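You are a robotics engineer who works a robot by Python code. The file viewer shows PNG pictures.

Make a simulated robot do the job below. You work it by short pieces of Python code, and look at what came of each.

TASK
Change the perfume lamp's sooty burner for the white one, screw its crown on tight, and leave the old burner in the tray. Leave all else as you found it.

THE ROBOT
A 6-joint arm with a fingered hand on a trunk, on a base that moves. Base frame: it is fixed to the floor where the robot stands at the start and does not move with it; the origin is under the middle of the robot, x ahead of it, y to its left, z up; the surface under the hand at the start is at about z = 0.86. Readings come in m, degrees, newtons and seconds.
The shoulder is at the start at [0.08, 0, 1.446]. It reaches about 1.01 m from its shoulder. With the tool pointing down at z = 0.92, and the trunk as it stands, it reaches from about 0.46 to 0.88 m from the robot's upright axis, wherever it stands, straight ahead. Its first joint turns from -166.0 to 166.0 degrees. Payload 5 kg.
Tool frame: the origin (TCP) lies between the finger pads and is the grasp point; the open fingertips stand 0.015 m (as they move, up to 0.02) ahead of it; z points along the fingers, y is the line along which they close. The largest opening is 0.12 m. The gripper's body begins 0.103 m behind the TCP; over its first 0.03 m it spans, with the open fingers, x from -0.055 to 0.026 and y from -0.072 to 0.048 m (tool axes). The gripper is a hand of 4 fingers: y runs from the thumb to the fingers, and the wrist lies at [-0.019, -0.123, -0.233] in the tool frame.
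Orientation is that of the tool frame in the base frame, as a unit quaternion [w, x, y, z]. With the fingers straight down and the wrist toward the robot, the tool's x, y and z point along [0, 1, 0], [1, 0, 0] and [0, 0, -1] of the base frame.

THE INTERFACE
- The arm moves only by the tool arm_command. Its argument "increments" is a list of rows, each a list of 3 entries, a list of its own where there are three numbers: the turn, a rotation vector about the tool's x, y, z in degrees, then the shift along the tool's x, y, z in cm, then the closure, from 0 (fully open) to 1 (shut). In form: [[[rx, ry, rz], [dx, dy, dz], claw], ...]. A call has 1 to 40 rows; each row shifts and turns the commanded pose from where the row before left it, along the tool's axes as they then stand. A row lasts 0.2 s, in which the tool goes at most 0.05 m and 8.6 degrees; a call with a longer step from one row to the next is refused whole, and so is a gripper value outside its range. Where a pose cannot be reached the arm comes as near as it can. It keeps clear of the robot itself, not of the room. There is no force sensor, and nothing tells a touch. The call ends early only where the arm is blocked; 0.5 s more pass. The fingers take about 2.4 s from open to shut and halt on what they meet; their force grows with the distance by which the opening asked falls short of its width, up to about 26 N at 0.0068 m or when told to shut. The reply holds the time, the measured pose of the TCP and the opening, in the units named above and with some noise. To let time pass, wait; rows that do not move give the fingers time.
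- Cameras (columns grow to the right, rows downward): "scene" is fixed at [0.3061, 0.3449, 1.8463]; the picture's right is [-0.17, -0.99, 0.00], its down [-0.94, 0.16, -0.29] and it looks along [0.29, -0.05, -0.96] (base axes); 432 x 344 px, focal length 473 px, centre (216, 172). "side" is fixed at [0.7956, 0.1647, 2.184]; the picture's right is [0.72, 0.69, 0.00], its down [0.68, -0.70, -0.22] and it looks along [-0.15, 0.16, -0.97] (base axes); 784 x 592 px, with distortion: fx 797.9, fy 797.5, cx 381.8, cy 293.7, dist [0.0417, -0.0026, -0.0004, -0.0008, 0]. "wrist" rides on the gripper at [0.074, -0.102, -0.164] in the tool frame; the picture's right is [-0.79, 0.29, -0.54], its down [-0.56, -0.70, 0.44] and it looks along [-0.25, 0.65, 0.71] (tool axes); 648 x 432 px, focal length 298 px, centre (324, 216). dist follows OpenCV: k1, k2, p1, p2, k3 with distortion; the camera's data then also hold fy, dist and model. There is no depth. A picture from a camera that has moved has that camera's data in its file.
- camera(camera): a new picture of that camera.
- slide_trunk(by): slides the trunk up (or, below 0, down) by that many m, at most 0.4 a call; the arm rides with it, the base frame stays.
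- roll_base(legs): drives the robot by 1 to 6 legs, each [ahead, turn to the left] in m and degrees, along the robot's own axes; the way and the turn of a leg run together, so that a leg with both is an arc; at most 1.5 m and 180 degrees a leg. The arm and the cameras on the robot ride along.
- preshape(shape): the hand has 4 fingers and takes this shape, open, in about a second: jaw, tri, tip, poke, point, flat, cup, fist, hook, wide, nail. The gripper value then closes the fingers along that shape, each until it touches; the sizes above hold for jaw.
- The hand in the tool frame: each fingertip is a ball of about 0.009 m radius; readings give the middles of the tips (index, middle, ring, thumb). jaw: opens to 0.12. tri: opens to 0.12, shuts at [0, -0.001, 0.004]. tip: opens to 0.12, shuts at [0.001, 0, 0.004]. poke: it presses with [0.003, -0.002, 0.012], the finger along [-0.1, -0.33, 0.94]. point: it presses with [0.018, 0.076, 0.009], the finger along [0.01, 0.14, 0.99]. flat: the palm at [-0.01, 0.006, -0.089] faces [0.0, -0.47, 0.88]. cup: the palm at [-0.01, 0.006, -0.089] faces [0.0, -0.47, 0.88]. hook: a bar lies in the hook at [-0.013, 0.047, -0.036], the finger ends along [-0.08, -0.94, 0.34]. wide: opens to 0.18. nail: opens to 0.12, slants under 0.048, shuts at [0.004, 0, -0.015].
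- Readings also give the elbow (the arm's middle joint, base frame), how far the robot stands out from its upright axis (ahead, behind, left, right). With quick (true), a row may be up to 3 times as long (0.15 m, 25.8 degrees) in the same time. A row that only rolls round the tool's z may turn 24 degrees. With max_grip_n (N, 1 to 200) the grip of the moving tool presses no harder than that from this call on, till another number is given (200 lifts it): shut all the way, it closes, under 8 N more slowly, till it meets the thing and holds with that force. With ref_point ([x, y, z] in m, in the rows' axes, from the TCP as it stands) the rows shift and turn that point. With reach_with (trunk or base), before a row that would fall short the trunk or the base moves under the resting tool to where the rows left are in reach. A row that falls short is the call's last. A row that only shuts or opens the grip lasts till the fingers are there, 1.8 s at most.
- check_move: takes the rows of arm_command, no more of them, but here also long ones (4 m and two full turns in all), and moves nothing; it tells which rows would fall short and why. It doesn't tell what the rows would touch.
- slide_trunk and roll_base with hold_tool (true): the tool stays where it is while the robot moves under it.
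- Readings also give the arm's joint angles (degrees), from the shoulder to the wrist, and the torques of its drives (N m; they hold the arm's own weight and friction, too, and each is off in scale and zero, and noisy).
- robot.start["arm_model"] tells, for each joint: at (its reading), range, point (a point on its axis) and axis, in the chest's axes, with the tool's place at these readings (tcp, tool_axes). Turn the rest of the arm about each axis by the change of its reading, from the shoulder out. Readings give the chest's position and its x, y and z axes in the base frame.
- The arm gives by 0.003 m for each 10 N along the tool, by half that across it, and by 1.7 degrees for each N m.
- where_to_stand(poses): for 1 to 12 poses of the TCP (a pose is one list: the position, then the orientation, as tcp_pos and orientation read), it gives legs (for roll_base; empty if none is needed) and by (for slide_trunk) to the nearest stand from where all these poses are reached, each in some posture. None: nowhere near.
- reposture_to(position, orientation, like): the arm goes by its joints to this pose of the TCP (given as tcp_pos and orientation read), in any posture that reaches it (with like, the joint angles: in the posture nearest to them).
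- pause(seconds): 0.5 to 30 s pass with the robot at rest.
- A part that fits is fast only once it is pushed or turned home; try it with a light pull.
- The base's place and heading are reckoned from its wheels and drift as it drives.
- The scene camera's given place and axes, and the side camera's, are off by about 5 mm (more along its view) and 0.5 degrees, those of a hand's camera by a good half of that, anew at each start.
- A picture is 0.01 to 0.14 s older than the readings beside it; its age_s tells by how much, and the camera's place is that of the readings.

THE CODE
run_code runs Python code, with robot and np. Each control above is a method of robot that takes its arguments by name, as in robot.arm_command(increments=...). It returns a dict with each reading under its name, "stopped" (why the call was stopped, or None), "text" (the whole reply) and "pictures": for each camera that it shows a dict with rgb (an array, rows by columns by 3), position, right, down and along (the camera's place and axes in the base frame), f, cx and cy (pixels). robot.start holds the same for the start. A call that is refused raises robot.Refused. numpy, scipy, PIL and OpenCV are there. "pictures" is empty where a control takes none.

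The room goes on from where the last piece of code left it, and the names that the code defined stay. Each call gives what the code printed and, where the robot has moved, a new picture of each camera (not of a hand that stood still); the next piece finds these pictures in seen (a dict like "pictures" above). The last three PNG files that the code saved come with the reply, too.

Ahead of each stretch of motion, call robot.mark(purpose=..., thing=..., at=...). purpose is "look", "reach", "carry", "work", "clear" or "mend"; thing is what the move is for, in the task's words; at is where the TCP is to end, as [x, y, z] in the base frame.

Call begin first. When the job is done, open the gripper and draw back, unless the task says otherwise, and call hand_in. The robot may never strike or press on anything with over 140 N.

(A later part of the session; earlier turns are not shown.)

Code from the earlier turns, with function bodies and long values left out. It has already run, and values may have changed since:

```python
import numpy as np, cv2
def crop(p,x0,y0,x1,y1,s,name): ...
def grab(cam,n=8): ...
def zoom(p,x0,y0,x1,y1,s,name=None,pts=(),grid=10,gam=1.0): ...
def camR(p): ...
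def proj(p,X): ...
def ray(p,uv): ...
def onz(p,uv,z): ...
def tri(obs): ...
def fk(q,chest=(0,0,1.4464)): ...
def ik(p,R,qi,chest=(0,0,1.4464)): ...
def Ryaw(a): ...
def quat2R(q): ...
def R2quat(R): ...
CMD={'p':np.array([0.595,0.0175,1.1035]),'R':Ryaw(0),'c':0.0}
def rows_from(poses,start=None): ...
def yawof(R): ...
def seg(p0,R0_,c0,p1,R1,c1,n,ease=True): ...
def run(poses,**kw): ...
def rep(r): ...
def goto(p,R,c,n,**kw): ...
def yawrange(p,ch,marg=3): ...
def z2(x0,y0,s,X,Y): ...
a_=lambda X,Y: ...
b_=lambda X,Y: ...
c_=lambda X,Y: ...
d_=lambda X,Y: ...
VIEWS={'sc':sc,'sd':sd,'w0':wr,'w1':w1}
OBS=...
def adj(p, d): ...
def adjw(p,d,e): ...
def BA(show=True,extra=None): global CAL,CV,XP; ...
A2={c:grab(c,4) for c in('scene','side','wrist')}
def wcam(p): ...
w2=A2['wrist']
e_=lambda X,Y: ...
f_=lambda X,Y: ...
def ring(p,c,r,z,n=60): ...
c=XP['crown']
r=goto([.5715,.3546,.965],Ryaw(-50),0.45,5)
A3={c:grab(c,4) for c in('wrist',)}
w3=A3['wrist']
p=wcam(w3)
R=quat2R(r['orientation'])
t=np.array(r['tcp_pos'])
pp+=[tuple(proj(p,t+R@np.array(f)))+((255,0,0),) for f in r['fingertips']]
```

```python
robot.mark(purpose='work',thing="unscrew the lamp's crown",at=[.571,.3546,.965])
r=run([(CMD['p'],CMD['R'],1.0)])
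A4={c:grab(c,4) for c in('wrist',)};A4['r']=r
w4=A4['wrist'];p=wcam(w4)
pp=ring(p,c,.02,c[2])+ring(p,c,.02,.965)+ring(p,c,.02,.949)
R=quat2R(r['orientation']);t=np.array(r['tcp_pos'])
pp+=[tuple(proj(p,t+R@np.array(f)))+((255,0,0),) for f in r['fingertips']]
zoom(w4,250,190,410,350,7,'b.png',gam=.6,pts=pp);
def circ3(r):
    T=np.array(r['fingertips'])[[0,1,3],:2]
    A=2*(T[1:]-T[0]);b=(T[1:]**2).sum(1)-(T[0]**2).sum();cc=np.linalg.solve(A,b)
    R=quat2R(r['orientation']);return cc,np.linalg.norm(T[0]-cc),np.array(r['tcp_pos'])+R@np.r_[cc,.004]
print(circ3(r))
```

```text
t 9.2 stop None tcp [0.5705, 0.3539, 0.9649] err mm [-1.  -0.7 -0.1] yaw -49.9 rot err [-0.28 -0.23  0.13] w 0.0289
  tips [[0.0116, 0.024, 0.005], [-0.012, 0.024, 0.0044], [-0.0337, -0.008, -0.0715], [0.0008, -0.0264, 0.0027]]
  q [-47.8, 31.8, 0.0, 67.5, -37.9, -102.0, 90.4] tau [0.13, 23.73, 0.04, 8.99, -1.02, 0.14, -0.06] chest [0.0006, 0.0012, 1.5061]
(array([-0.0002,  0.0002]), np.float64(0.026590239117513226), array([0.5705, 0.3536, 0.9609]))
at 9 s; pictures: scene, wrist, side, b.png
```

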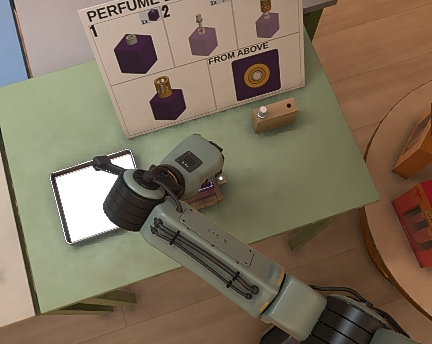

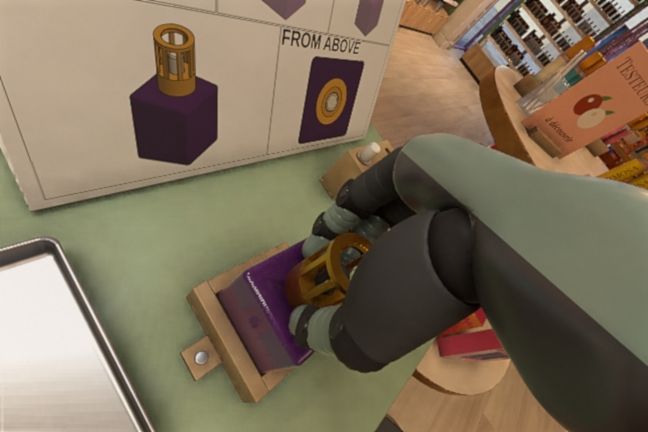

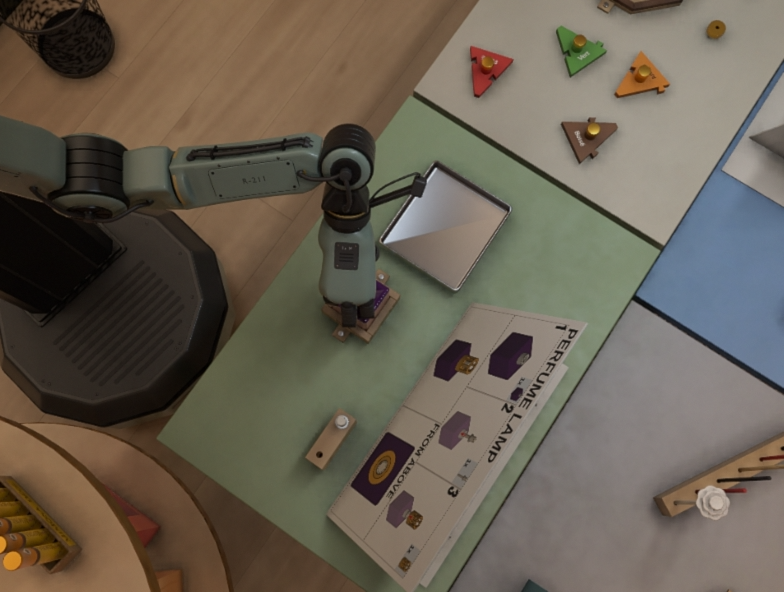

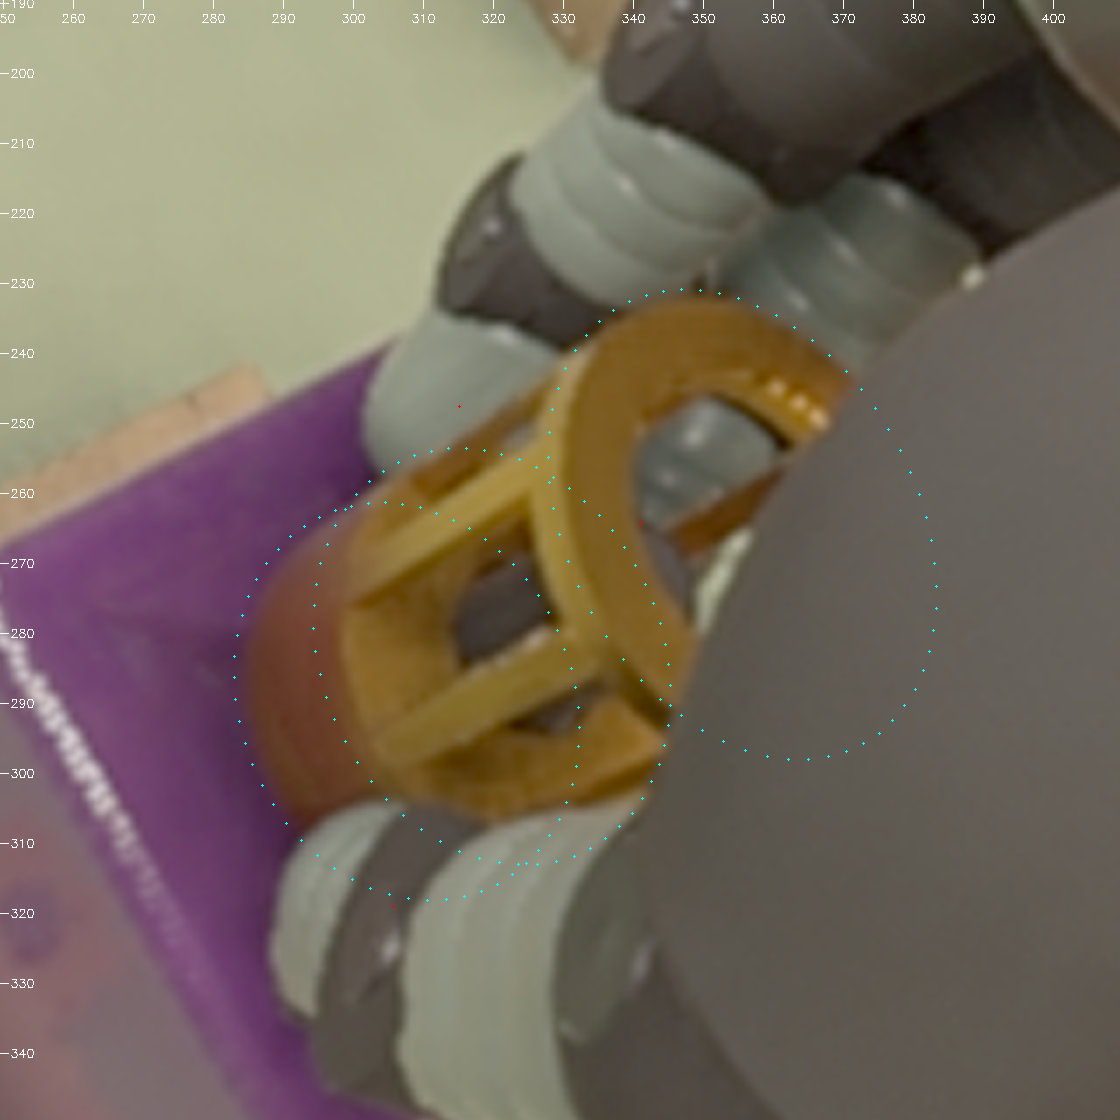

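```python
def turn(y1,p1,c=None,step=7.8):
    y0=yawof(CMD['R']);n=int(np.ceil(abs(y1-y0)/step))+1;p0=CMD['p'];c=CMD['c'] if c is None else c
    w=np.ones(n);w[0]=w[-1]=.5;s=np.cumsum(w)/w.sum()
    return [(p0+(np.array(p1)-p0)*t,Ryaw(y0+(y1-y0)*t),c) for t in s]
ps=turn(140,[.5707,.3537,.9668])
print(robot.check_move(increments=rows_from(ps))['text'])
r=run(ps);print(circ3(r))
def look(r,name='b.png',box=(250,190,410,350),s=7,cams=('wrist',),gam=.6):
    A={c_:grab(c_,4) for c_ in cams};A['r']=r
    zoom(A['wrist'],*box,s,name,gam=gam);return A
A5=look(r)
```

```text
every row is in reach
fingertips at the last pose, as now bent (base frame): [[0.546, 0.36, 0.962], [0.561, 0.379, 0.963], [0.599, 0.375, 1.039], [0.591, 0.338, 0.964]]
t 14.7 stop None tcp [0.5715, 0.3539, 0.9649] err mm [ 0.8  0.2 -1.9] yaw 139.9 rot err [ 0.06  0.41 -0.1 ] w 0.0276
  tips [[0.0124, 0.0213, 0.0054], [-0.012, 0.0218, 0.0039], [-0.0336, -0.0056, -0.0788], [0.001, -0.0269, 0.0041]]
  q [-25.8, 48.0, 0.0, 37.6, 34.2, -100.8, -112.1] tau [0.14, 30.55, -0.36, 10.02, 1.71, 0.35, -0.15] chest [0.0017, -0.0002, 1.507]
(array([-0.0003, -0.0012]), np.float64(0.02577844259826887), array([0.5725, 0.3534, 0.9609]))
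at 15 s; pictures: scene, wrist, side, b.png
```

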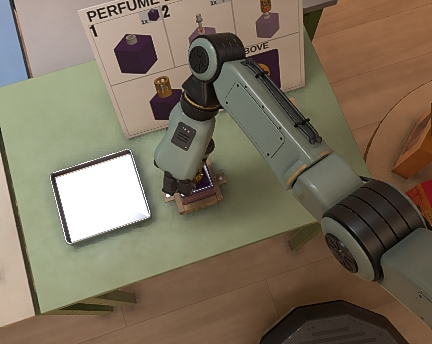

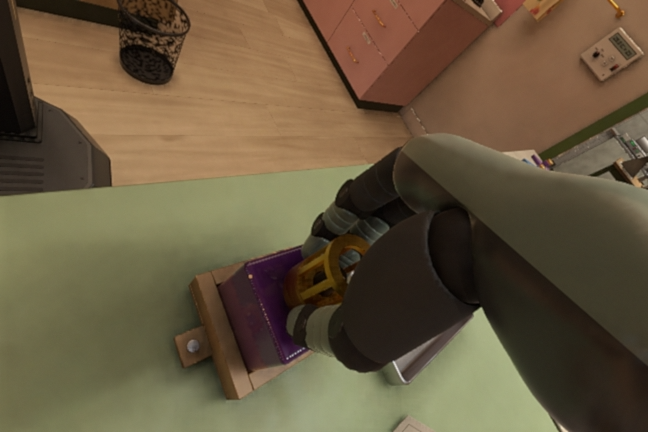

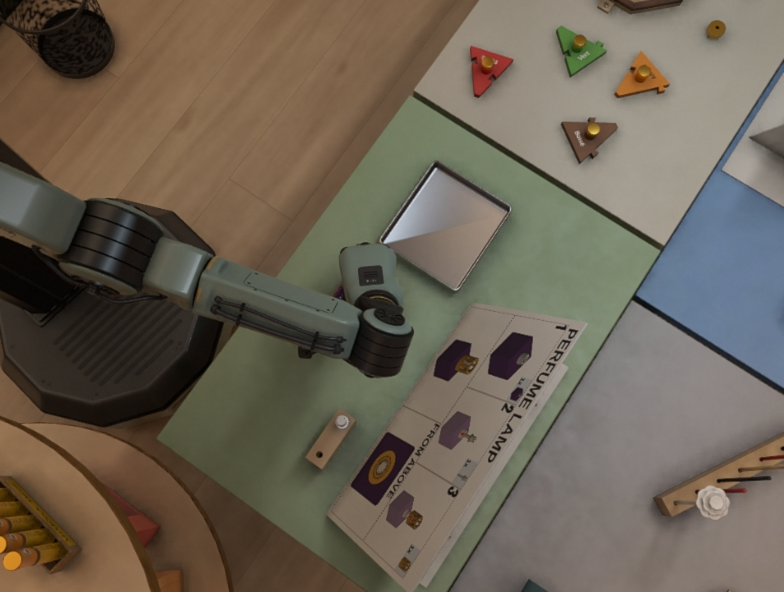

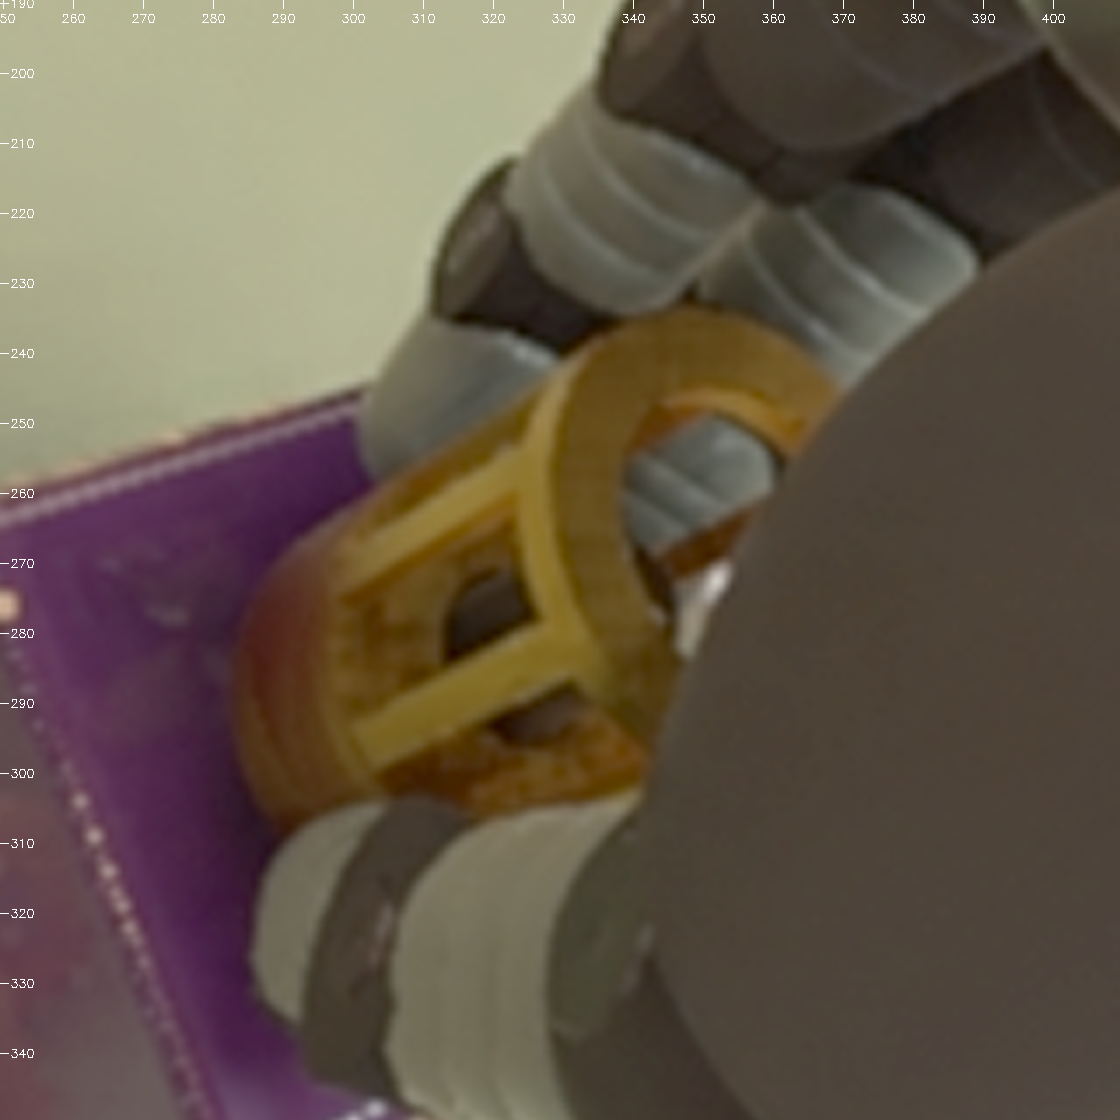

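```python
r=goto(CMD['p']+[0,0,.006],CMD['R'],1.0,2)
A6=look(r,box=(160,220,380,410),s=5)
zoom(A5['wrist'],160,220,380,410,5,'a.png',gam=.6);
```

```text
t 15.5 stop None tcp [0.5719, 0.3551, 0.9696] err mm [ 1.2  1.4 -3.2] yaw 139.8 rot err [-0.3   0.11 -0.2 ] w 0.027
  tips [[0.0124, 0.0213, 0.0054], [-0.0123, 0.0226, 0.0045], [-0.0336, -0.0056, -0.0788], [0.0001, -0.0268, 0.0031]]
  q [-25.9, 47.8, 0.0, 38.7, 34.1, -101.4, -111.2] tau [0.51, 33.96, -0.07, 10.18, 2.02, -0.85, 0.14] chest [0.0018, 0.0014, 1.5055]
at 15 s; pictures: scene, wrist, side, b.png, a.png
```

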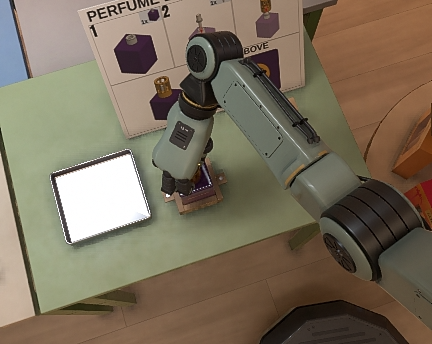

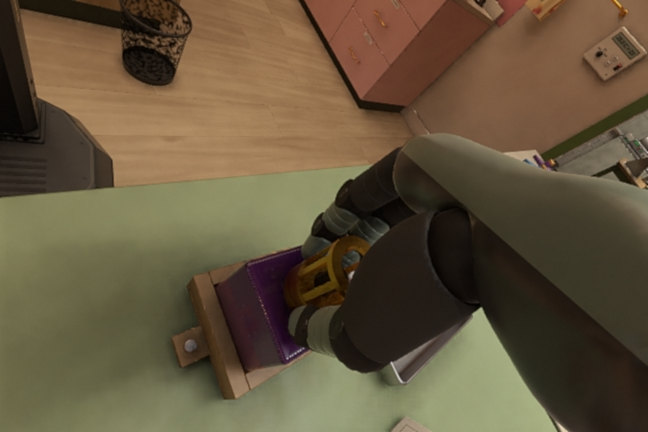

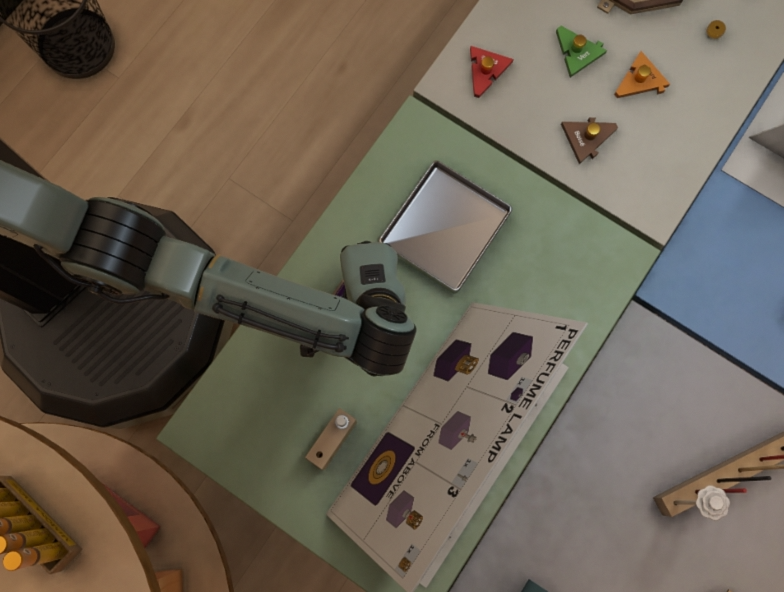

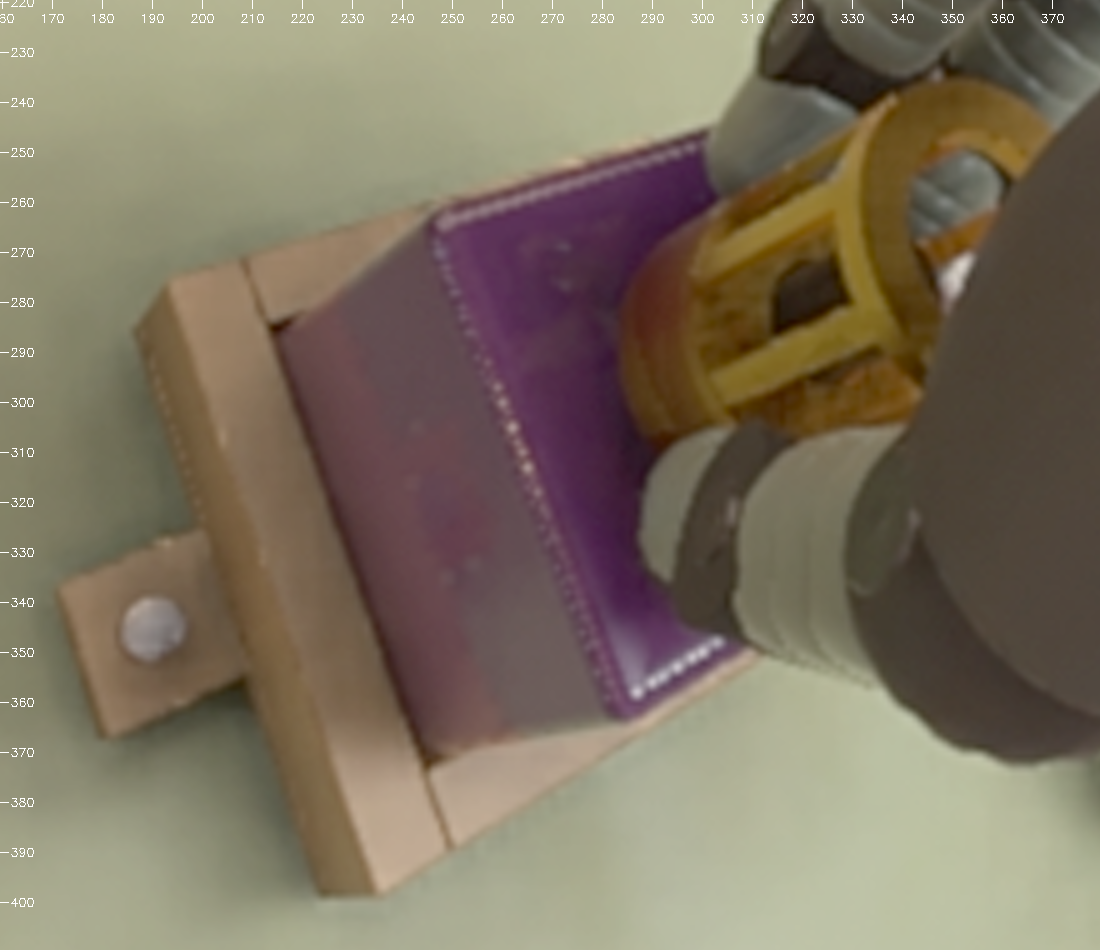

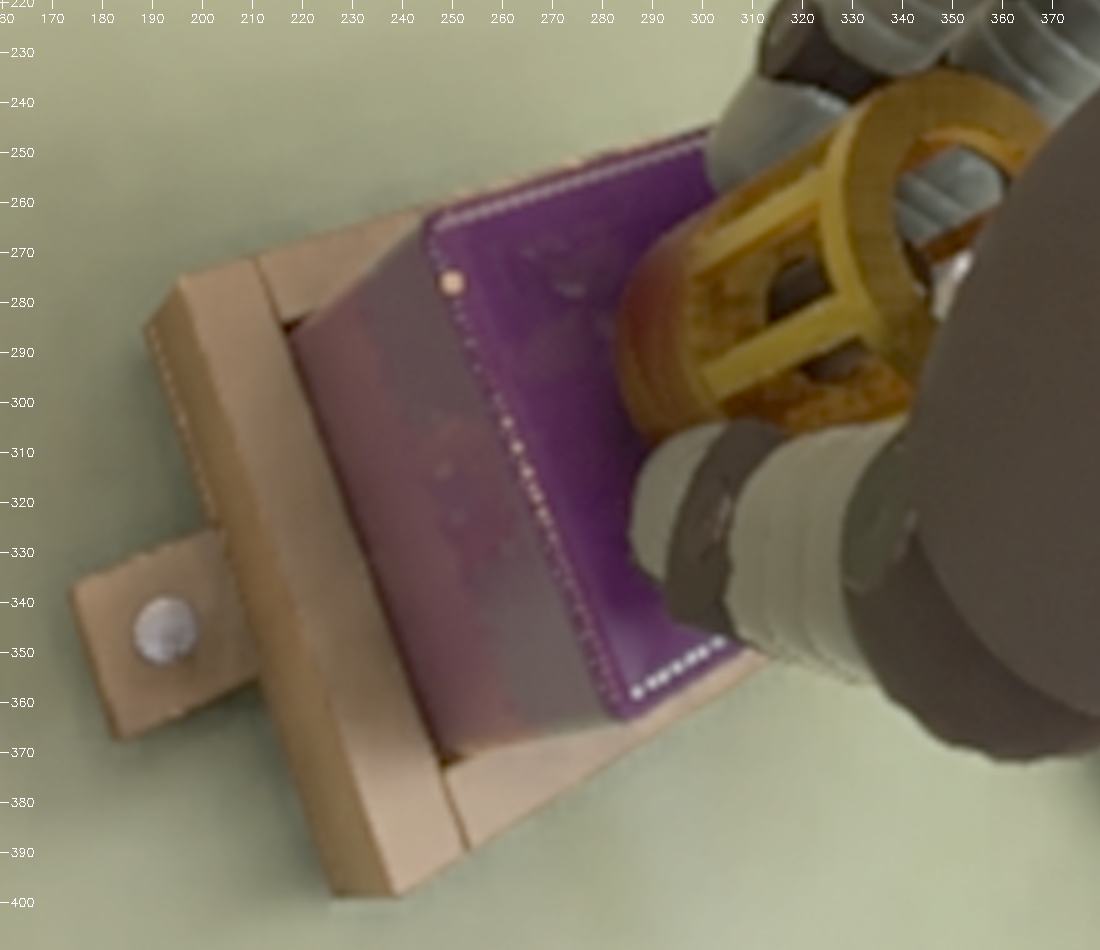

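```python
pz=np.array([.5710,.3540,.9660])
ps=[(pz,CMD['R'],1.0),(pz,CMD['R'],1.0),(pz,CMD['R'],0.45)]
def roll(y0,y1,p,c,step=16):
    n=int(np.ceil(abs(y1-y0)/step))+1;w=np.ones(n);w[0]=w[-1]=.5;s=np.cumsum(w)/w.sum()
    return [(p,Ryaw(y0+(y1-y0)*t),c) for t in s]
ps+=roll(140,-50,pz,.45)
rows=rows_from(ps)
def clean(rows):
    return [[[0.0 if abs(x)<1e-7 else x for x in a],[0.0 if abs(x)<1e-7 else x for x in b],c_] for a,b,c_ in rows]
_rf=rows_from
def rows_from(poses,start=None): return clean(_rf(poses,start))
r=run(ps)
A7=look(r)
zoom(A3['wrist'],250,190,410,350,7,'a.png',gam=.6);
```

```text
t 20.6 stop None tcp [0.5714, 0.3566, 0.9668] err mm [0.4 2.6 0.8] yaw -50.1 rot err [ 0.3  -0.5  -0.12] w 0.0647
  tips [[0.0114, 0.0422, 0.0048], [-0.0103, 0.0412, 0.0047], [-0.0332, -0.0075, -0.0659], [0.0001, -0.043, 0.0044]]
  q [-47.7, 31.9, 0.0, 67.7, -37.7, -101.9, 90.7] tau [1.46, 24.28, -0.02, 8.8, -1.45, 0.17, 0.01] chest [0.0002, 0.001, 1.5061]
at 21 s; pictures: scene, wrist, side, b.png, a.png
```

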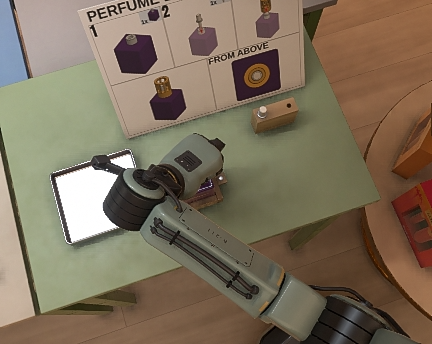

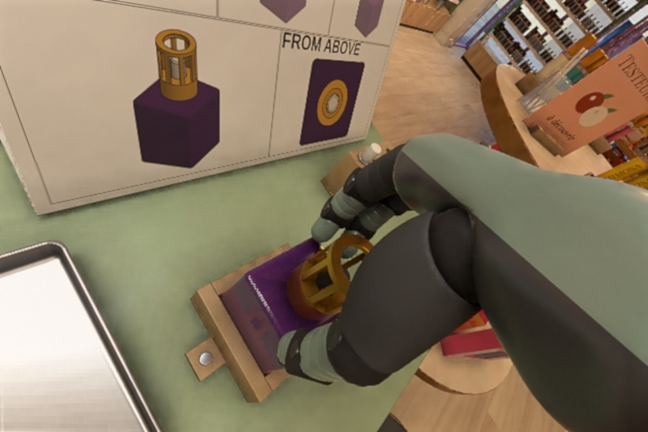

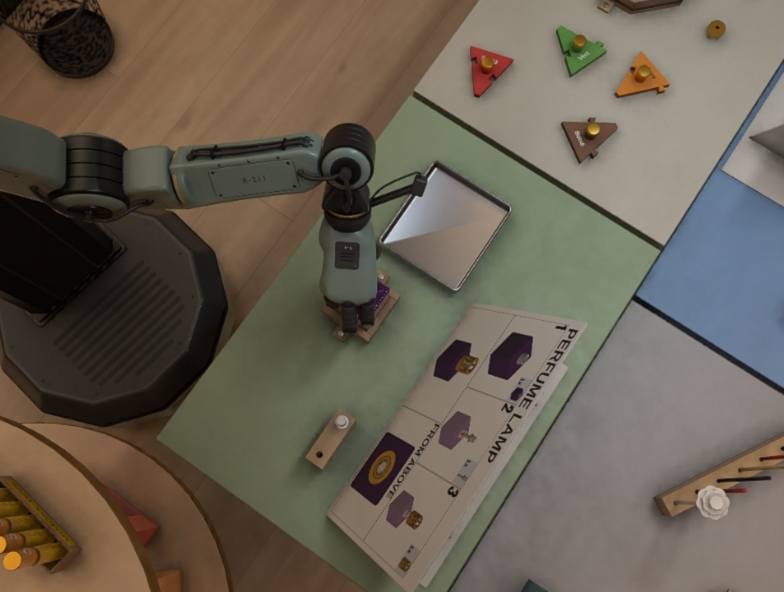

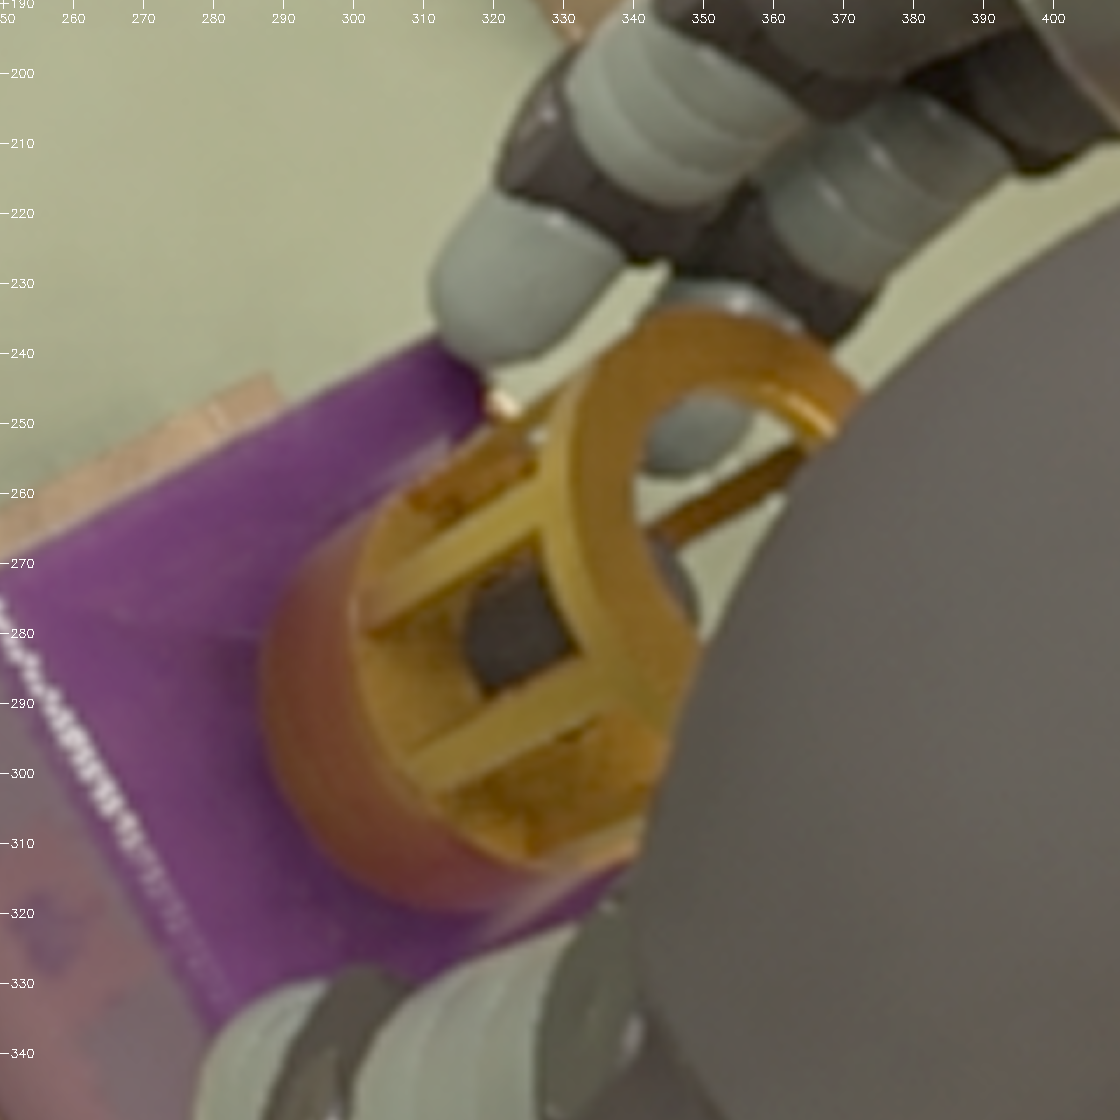

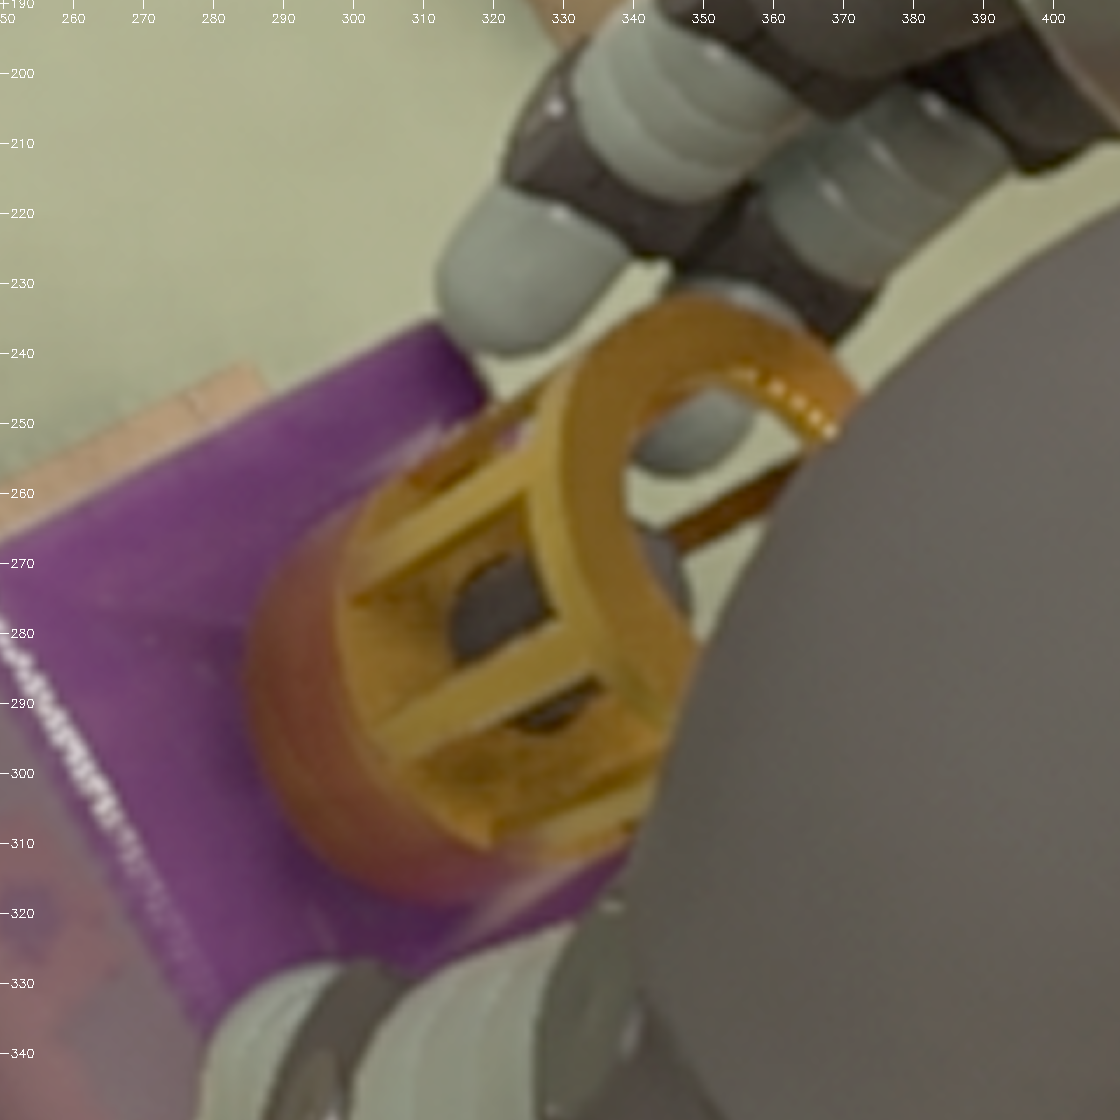

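```python
pz=np.array([.5710,.3528,.9660])
r=run([(pz,CMD['R'],.55),(pz,CMD['R'],1.0)]);print(circ3(r))
A8={'wrist':grab('wrist',4),'r':r}
ps=turn(140,[.5707,.3537,.9692]);r=run(ps);print(circ3(r))
A9=look(r,'a.png',box=(160,220,380,410),s=5)
r=goto(CMD['p']+[0,0,.006],CMD['R'],1.0,2)
A10=look(r,box=(160,220,380,410),s=5)
```

```text
t 22.7 stop None tcp [0.5723, 0.3533, 0.9663] err mm [1.3 0.5 0.3] yaw -49.9 rot err [ 0.19 -0.18  0.13] w 0.0302
  tips [[0.0119, 0.022, 0.0053], [-0.0115, 0.0241, 0.0038], [-0.0325, -0.0084, -0.0732], [-0.0001, -0.0265, 0.0042]]
  q [-47.6, 31.8, 0.0, 67.8, -37.6, -101.9, 90.3] tau [0.85, 24.4, -0.06, 9.73, -1.25, 0.2, -0.05] chest [0.0005, 0.0008, 1.506]
(array([-0.0019, -0.0003]), np.float64(0.026240875676189674), array([0.5707, 0.3523, 0.9623]))
t 28.4 stop None tcp [0.5701, 0.3527, 0.9674] err mm [-0.6 -1.  -1.8] yaw 140.3 rot err [0.1  0.05 0.31] w 0.0268
  tips [[0.013, 0.0221, 0.0049], [-0.0112, 0.0227, 0.0042], [-0.0331, -0.005, -0.0778], [0.0024, -0.026, 0.0041]]
  q [-25.9, 48.1, 0.0, 37.8, 34.0, -101.1, -112.3] tau [-0.56, 31.65, -0.29, 9.42, 1.96, 0.23, -0.13] chest [0.0003, 0.0006, 1.5061]
(array([ 0.0003, -0.0003]), np.float64(0.02575551703439631), array([0.5701, 0.3522, 0.9634]))
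t 29.0 stop None tcp [0.5701, 0.3537, 0.9709] err mm [-0.6  0.  -4.3] yaw 140.2 rot err [-0.2   0.16  0.16] w 0.0268
  tips [[0.013, 0.0221, 0.0049], [-0.0107, 0.0243, 0.005], [-0.0331, -0.005, -0.0778], [0.0024, -0.026, 0.0041]]
  q [-25.8, 47.7, 0.0, 39.2, 34.1, -101.9, -111.5] tau [0.9, 33.74, 0.03, 10.23, 1.89, -0.88, 0.06] chest [0.0011, 0.0022, 1.5066]
at 29 s; pictures: scene, wrist, side, a.png, b.png
```

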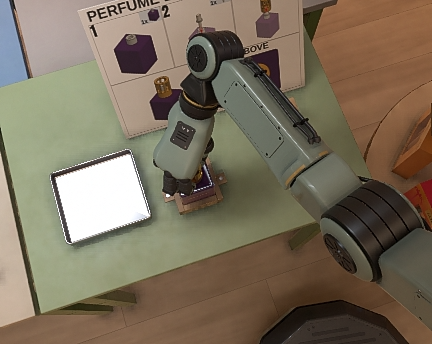

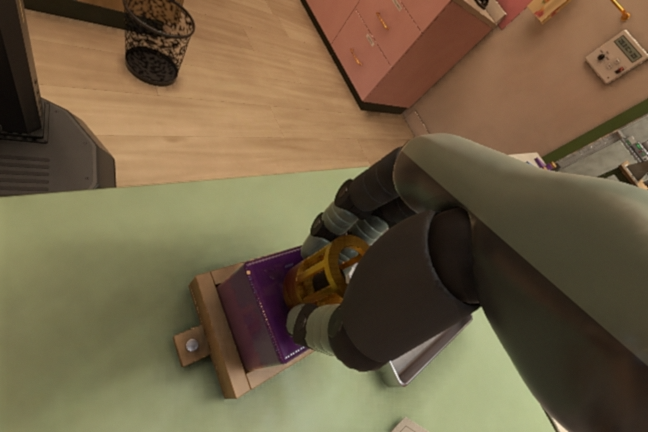

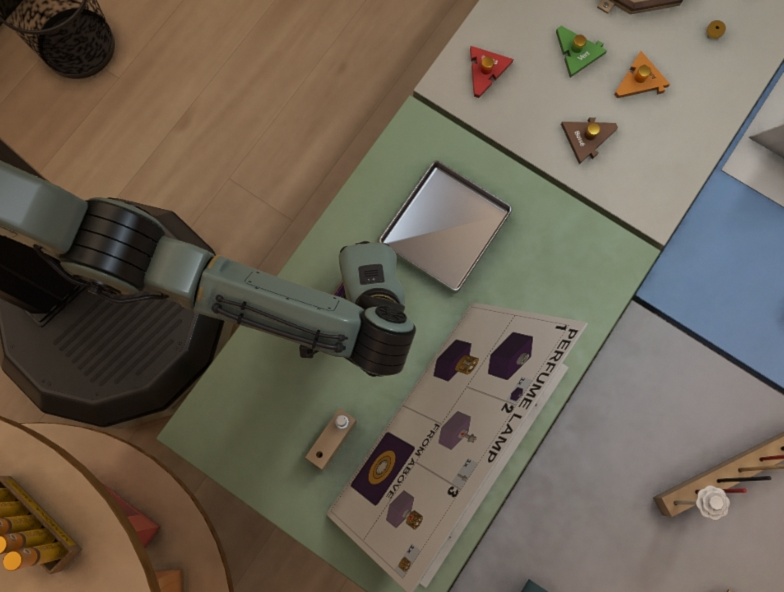

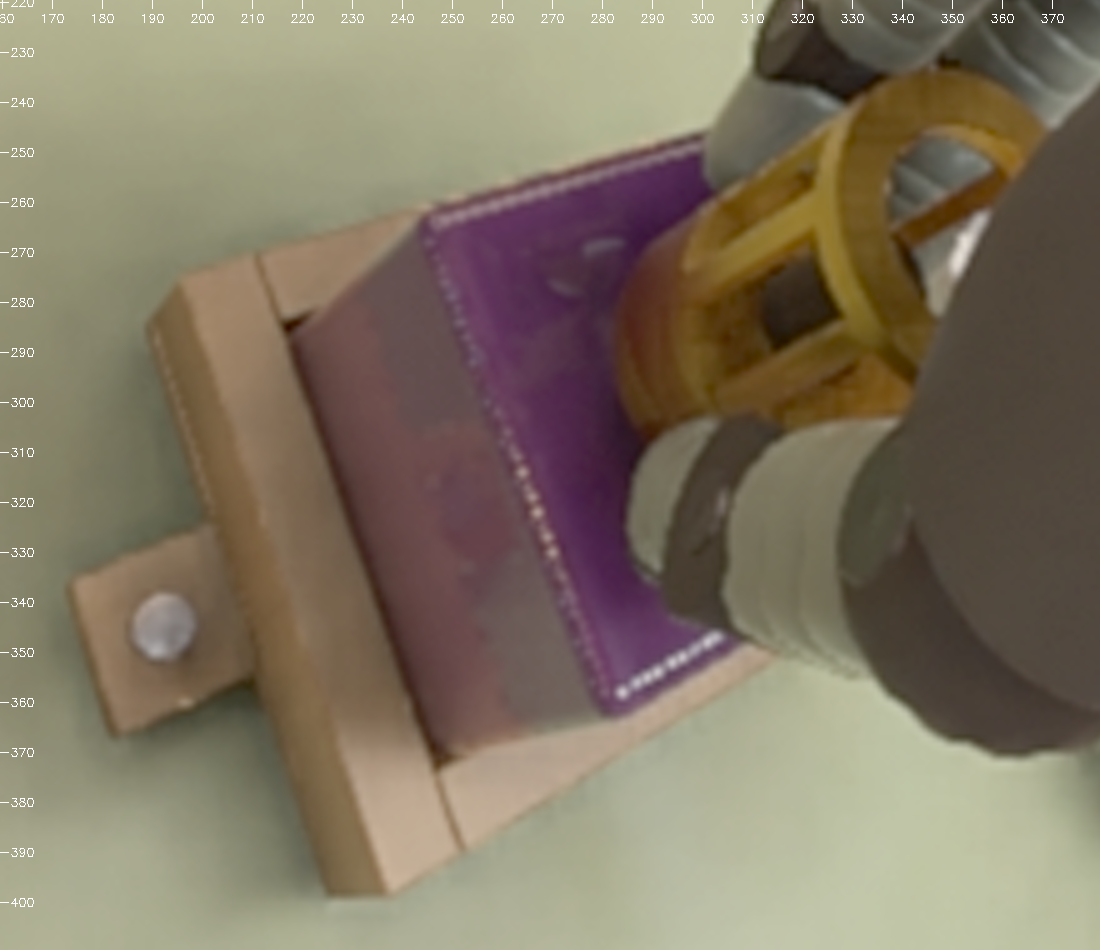

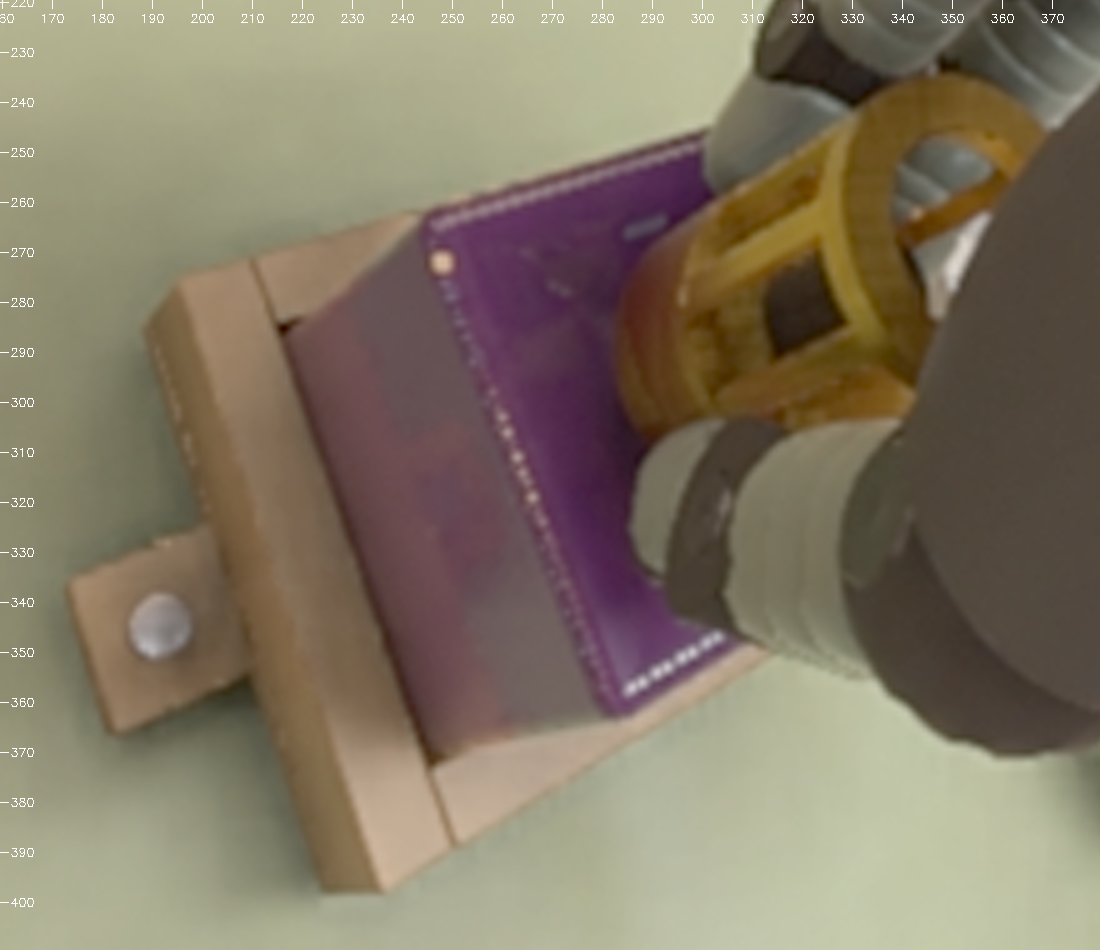

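```python
pz=np.array([.5707,.3532,.9680])
ps=[(pz,CMD['R'],1.0),(pz,CMD['R'],1.0),(pz,CMD['R'],0.45)]+roll(140,-50,pz,.45)
r=run(ps)
A11={'wrist':grab('wrist',4),'r':r}
pz2=np.array([.5700,.3525,.9680])
r=run([(pz2,CMD['R'],.55),(pz2,CMD['R'],1.0)]);print(circ3(r))
A12={'wrist':grab('wrist',4),'r':r}
ps=turn(140,[.5710,.3537,.9715]);r=run(ps);print(circ3(r))
A13=look(r,'a.png',box=(160,220,380,410),s=5)
zoom(A11['wrist'],250,190,410,350,7,'b.png',gam=.6);
```

```text
t 34.0 stop None tcp [0.5696, 0.3533, 0.9678] err mm [-1.1  0.1 -0.2] yaw -50.1 rot err [ 0.25 -0.03 -0.12] w 0.066
  tips [[0.011, 0.0409, 0.0045], [-0.0105, 0.0413, 0.0044], [-0.0333, -0.0084, -0.0668], [0.0005, -0.0435, 0.0041]]
  q [-47.6, 31.7, 0.0, 68.2, -37.6, -102.4, 90.2] tau [1.47, 23.92, -0.15, 8.23, -1.42, 0.15, 0.0] chest [0.0004, 0.0003, 1.5064]
t 36.1 stop None tcp [0.5714, 0.3532, 0.9662] err mm [ 1.4  0.7 -1.8] yaw -49.9 rot err [-0.04  0.11  0.13] w 0.0302
  tips [[0.0118, 0.0231, 0.0058], [-0.0106, 0.0224, 0.0036], [-0.0336, -0.0071, -0.0712], [0.0, -0.0255, 0.0035]]
  q [-47.6, 31.7, 0.0, 68.1, -37.6, -102.3, 90.0] tau [0.66, 25.2, -0.13, 8.99, -1.3, 0.23, 0.02] chest [0.0007, 0.0002, 1.5063]
(array([ 0.0013, -0.0001]), np.float64(0.025447489617360465), array([0.5723, 0.3541, 0.9622]))
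t 41.7 stop None tcp [0.5703, 0.3536, 0.9687] err mm [-0.7 -0.1 -2.8] yaw 140.6 rot err [-0.1   0.21  0.57] w 0.0267
  tips [[0.0117, 0.0219, 0.0054], [-0.0121, 0.0221, 0.005], [-0.0329, -0.005, -0.0779], [0.0, -0.0255, 0.0035]]
  q [-25.8, 48.2, 0.0, 37.9, 34.0, -101.3, -112.2] tau [1.16, 32.15, -0.14, 10.0, 1.72, -0.32, -0.01] chest [0.0008, 0.0006, 1.5063]
(array([-0.0004, -0.0003]), np.float64(0.025242495898269244), array([0.5707, 0.3537, 0.9647]))
at 42 s; pictures: scene, wrist, side, a.png, b.png
```

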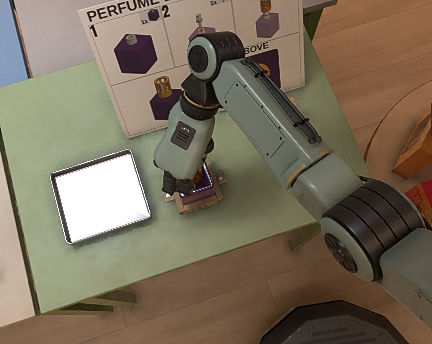

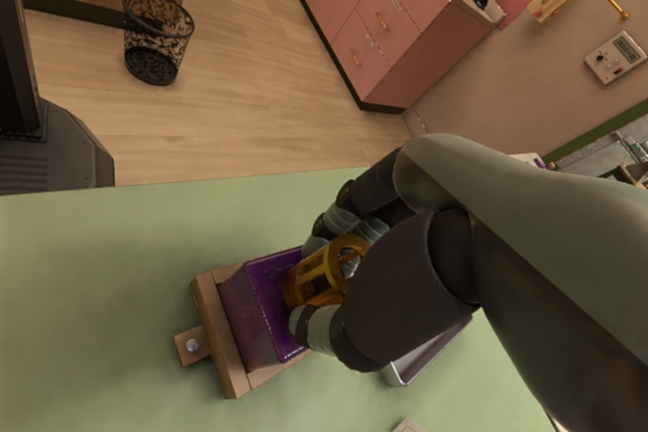

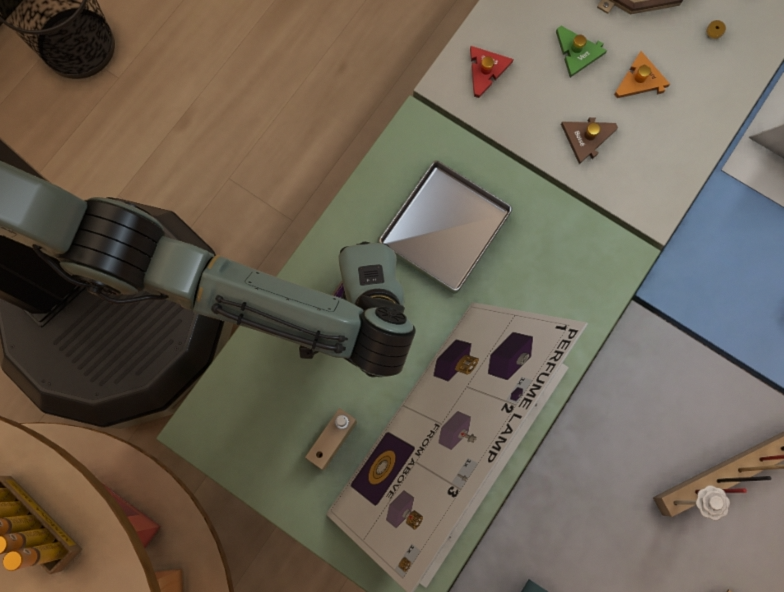

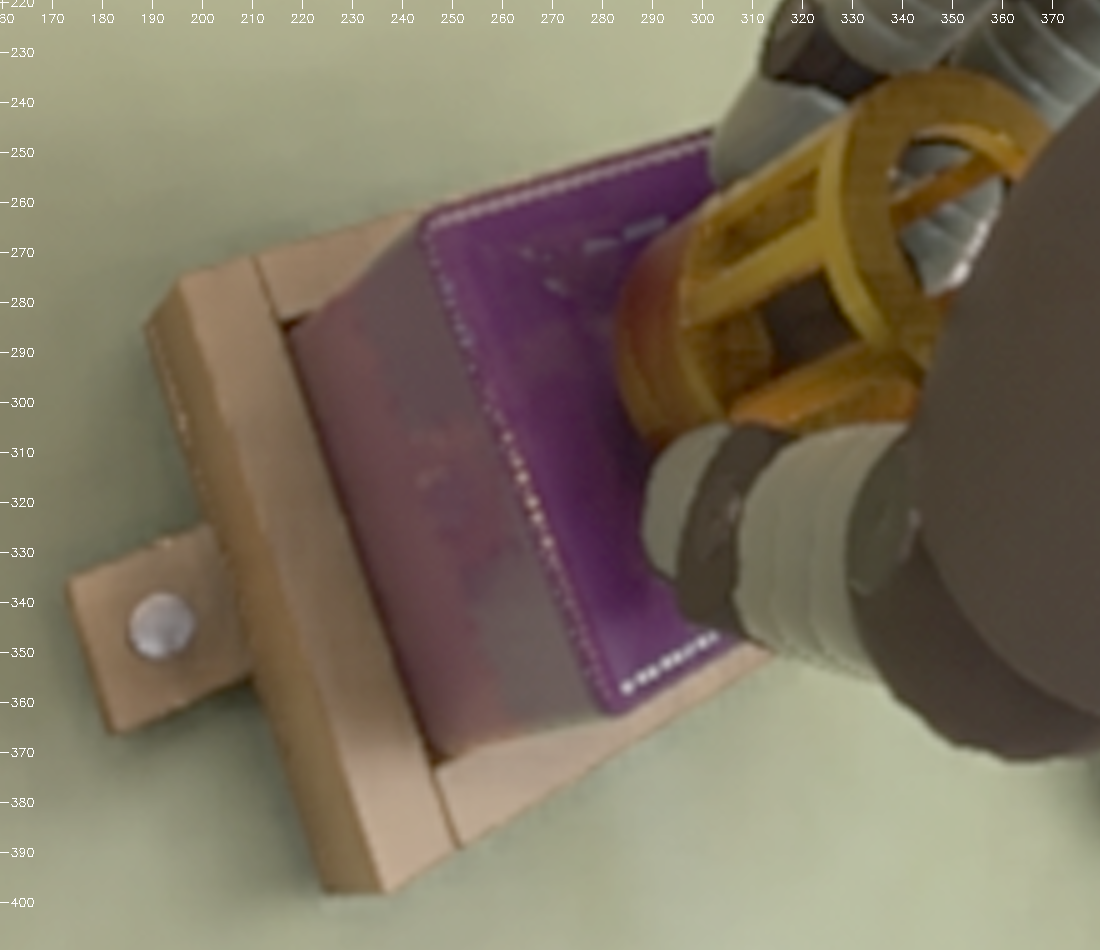

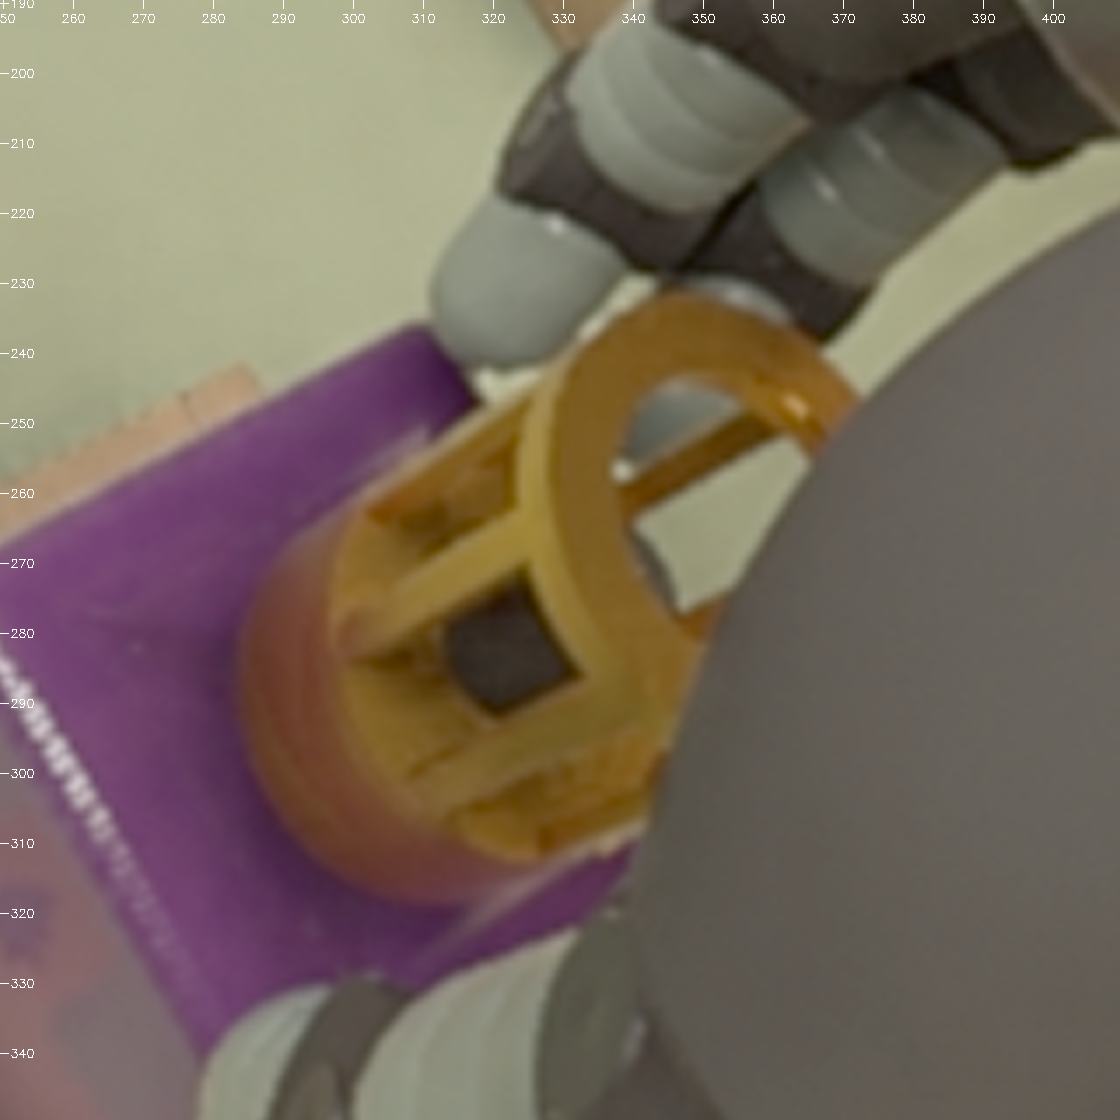

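```python
r=goto(CMD['p']+[0,0,.006],CMD['R'],1.0,2)
A14=look(r,box=(160,220,380,410),s=5)
```

```text
t 42.4 stop None tcp [0.5716, 0.3549, 0.9725] err mm [ 0.6  1.2 -5. ] yaw 140.2 rot err [-0.25  0.26  0.16] w 0.0264
  tips [[0.0117, 0.0219, 0.0054], [-0.0121, 0.0221, 0.005], [-0.0329, -0.005, -0.0779], [0.0, -0.0255, 0.0035]]
  q [-25.9, 47.9, 0.0, 39.1, 34.0, -102.1, -111.4] tau [1.27, 34.53, -0.25, 10.33, 1.87, -0.87, 0.05] chest [0.001, 0.0014, 1.5074]
at 42 s; pictures: scene, wrist, side, b.png
```

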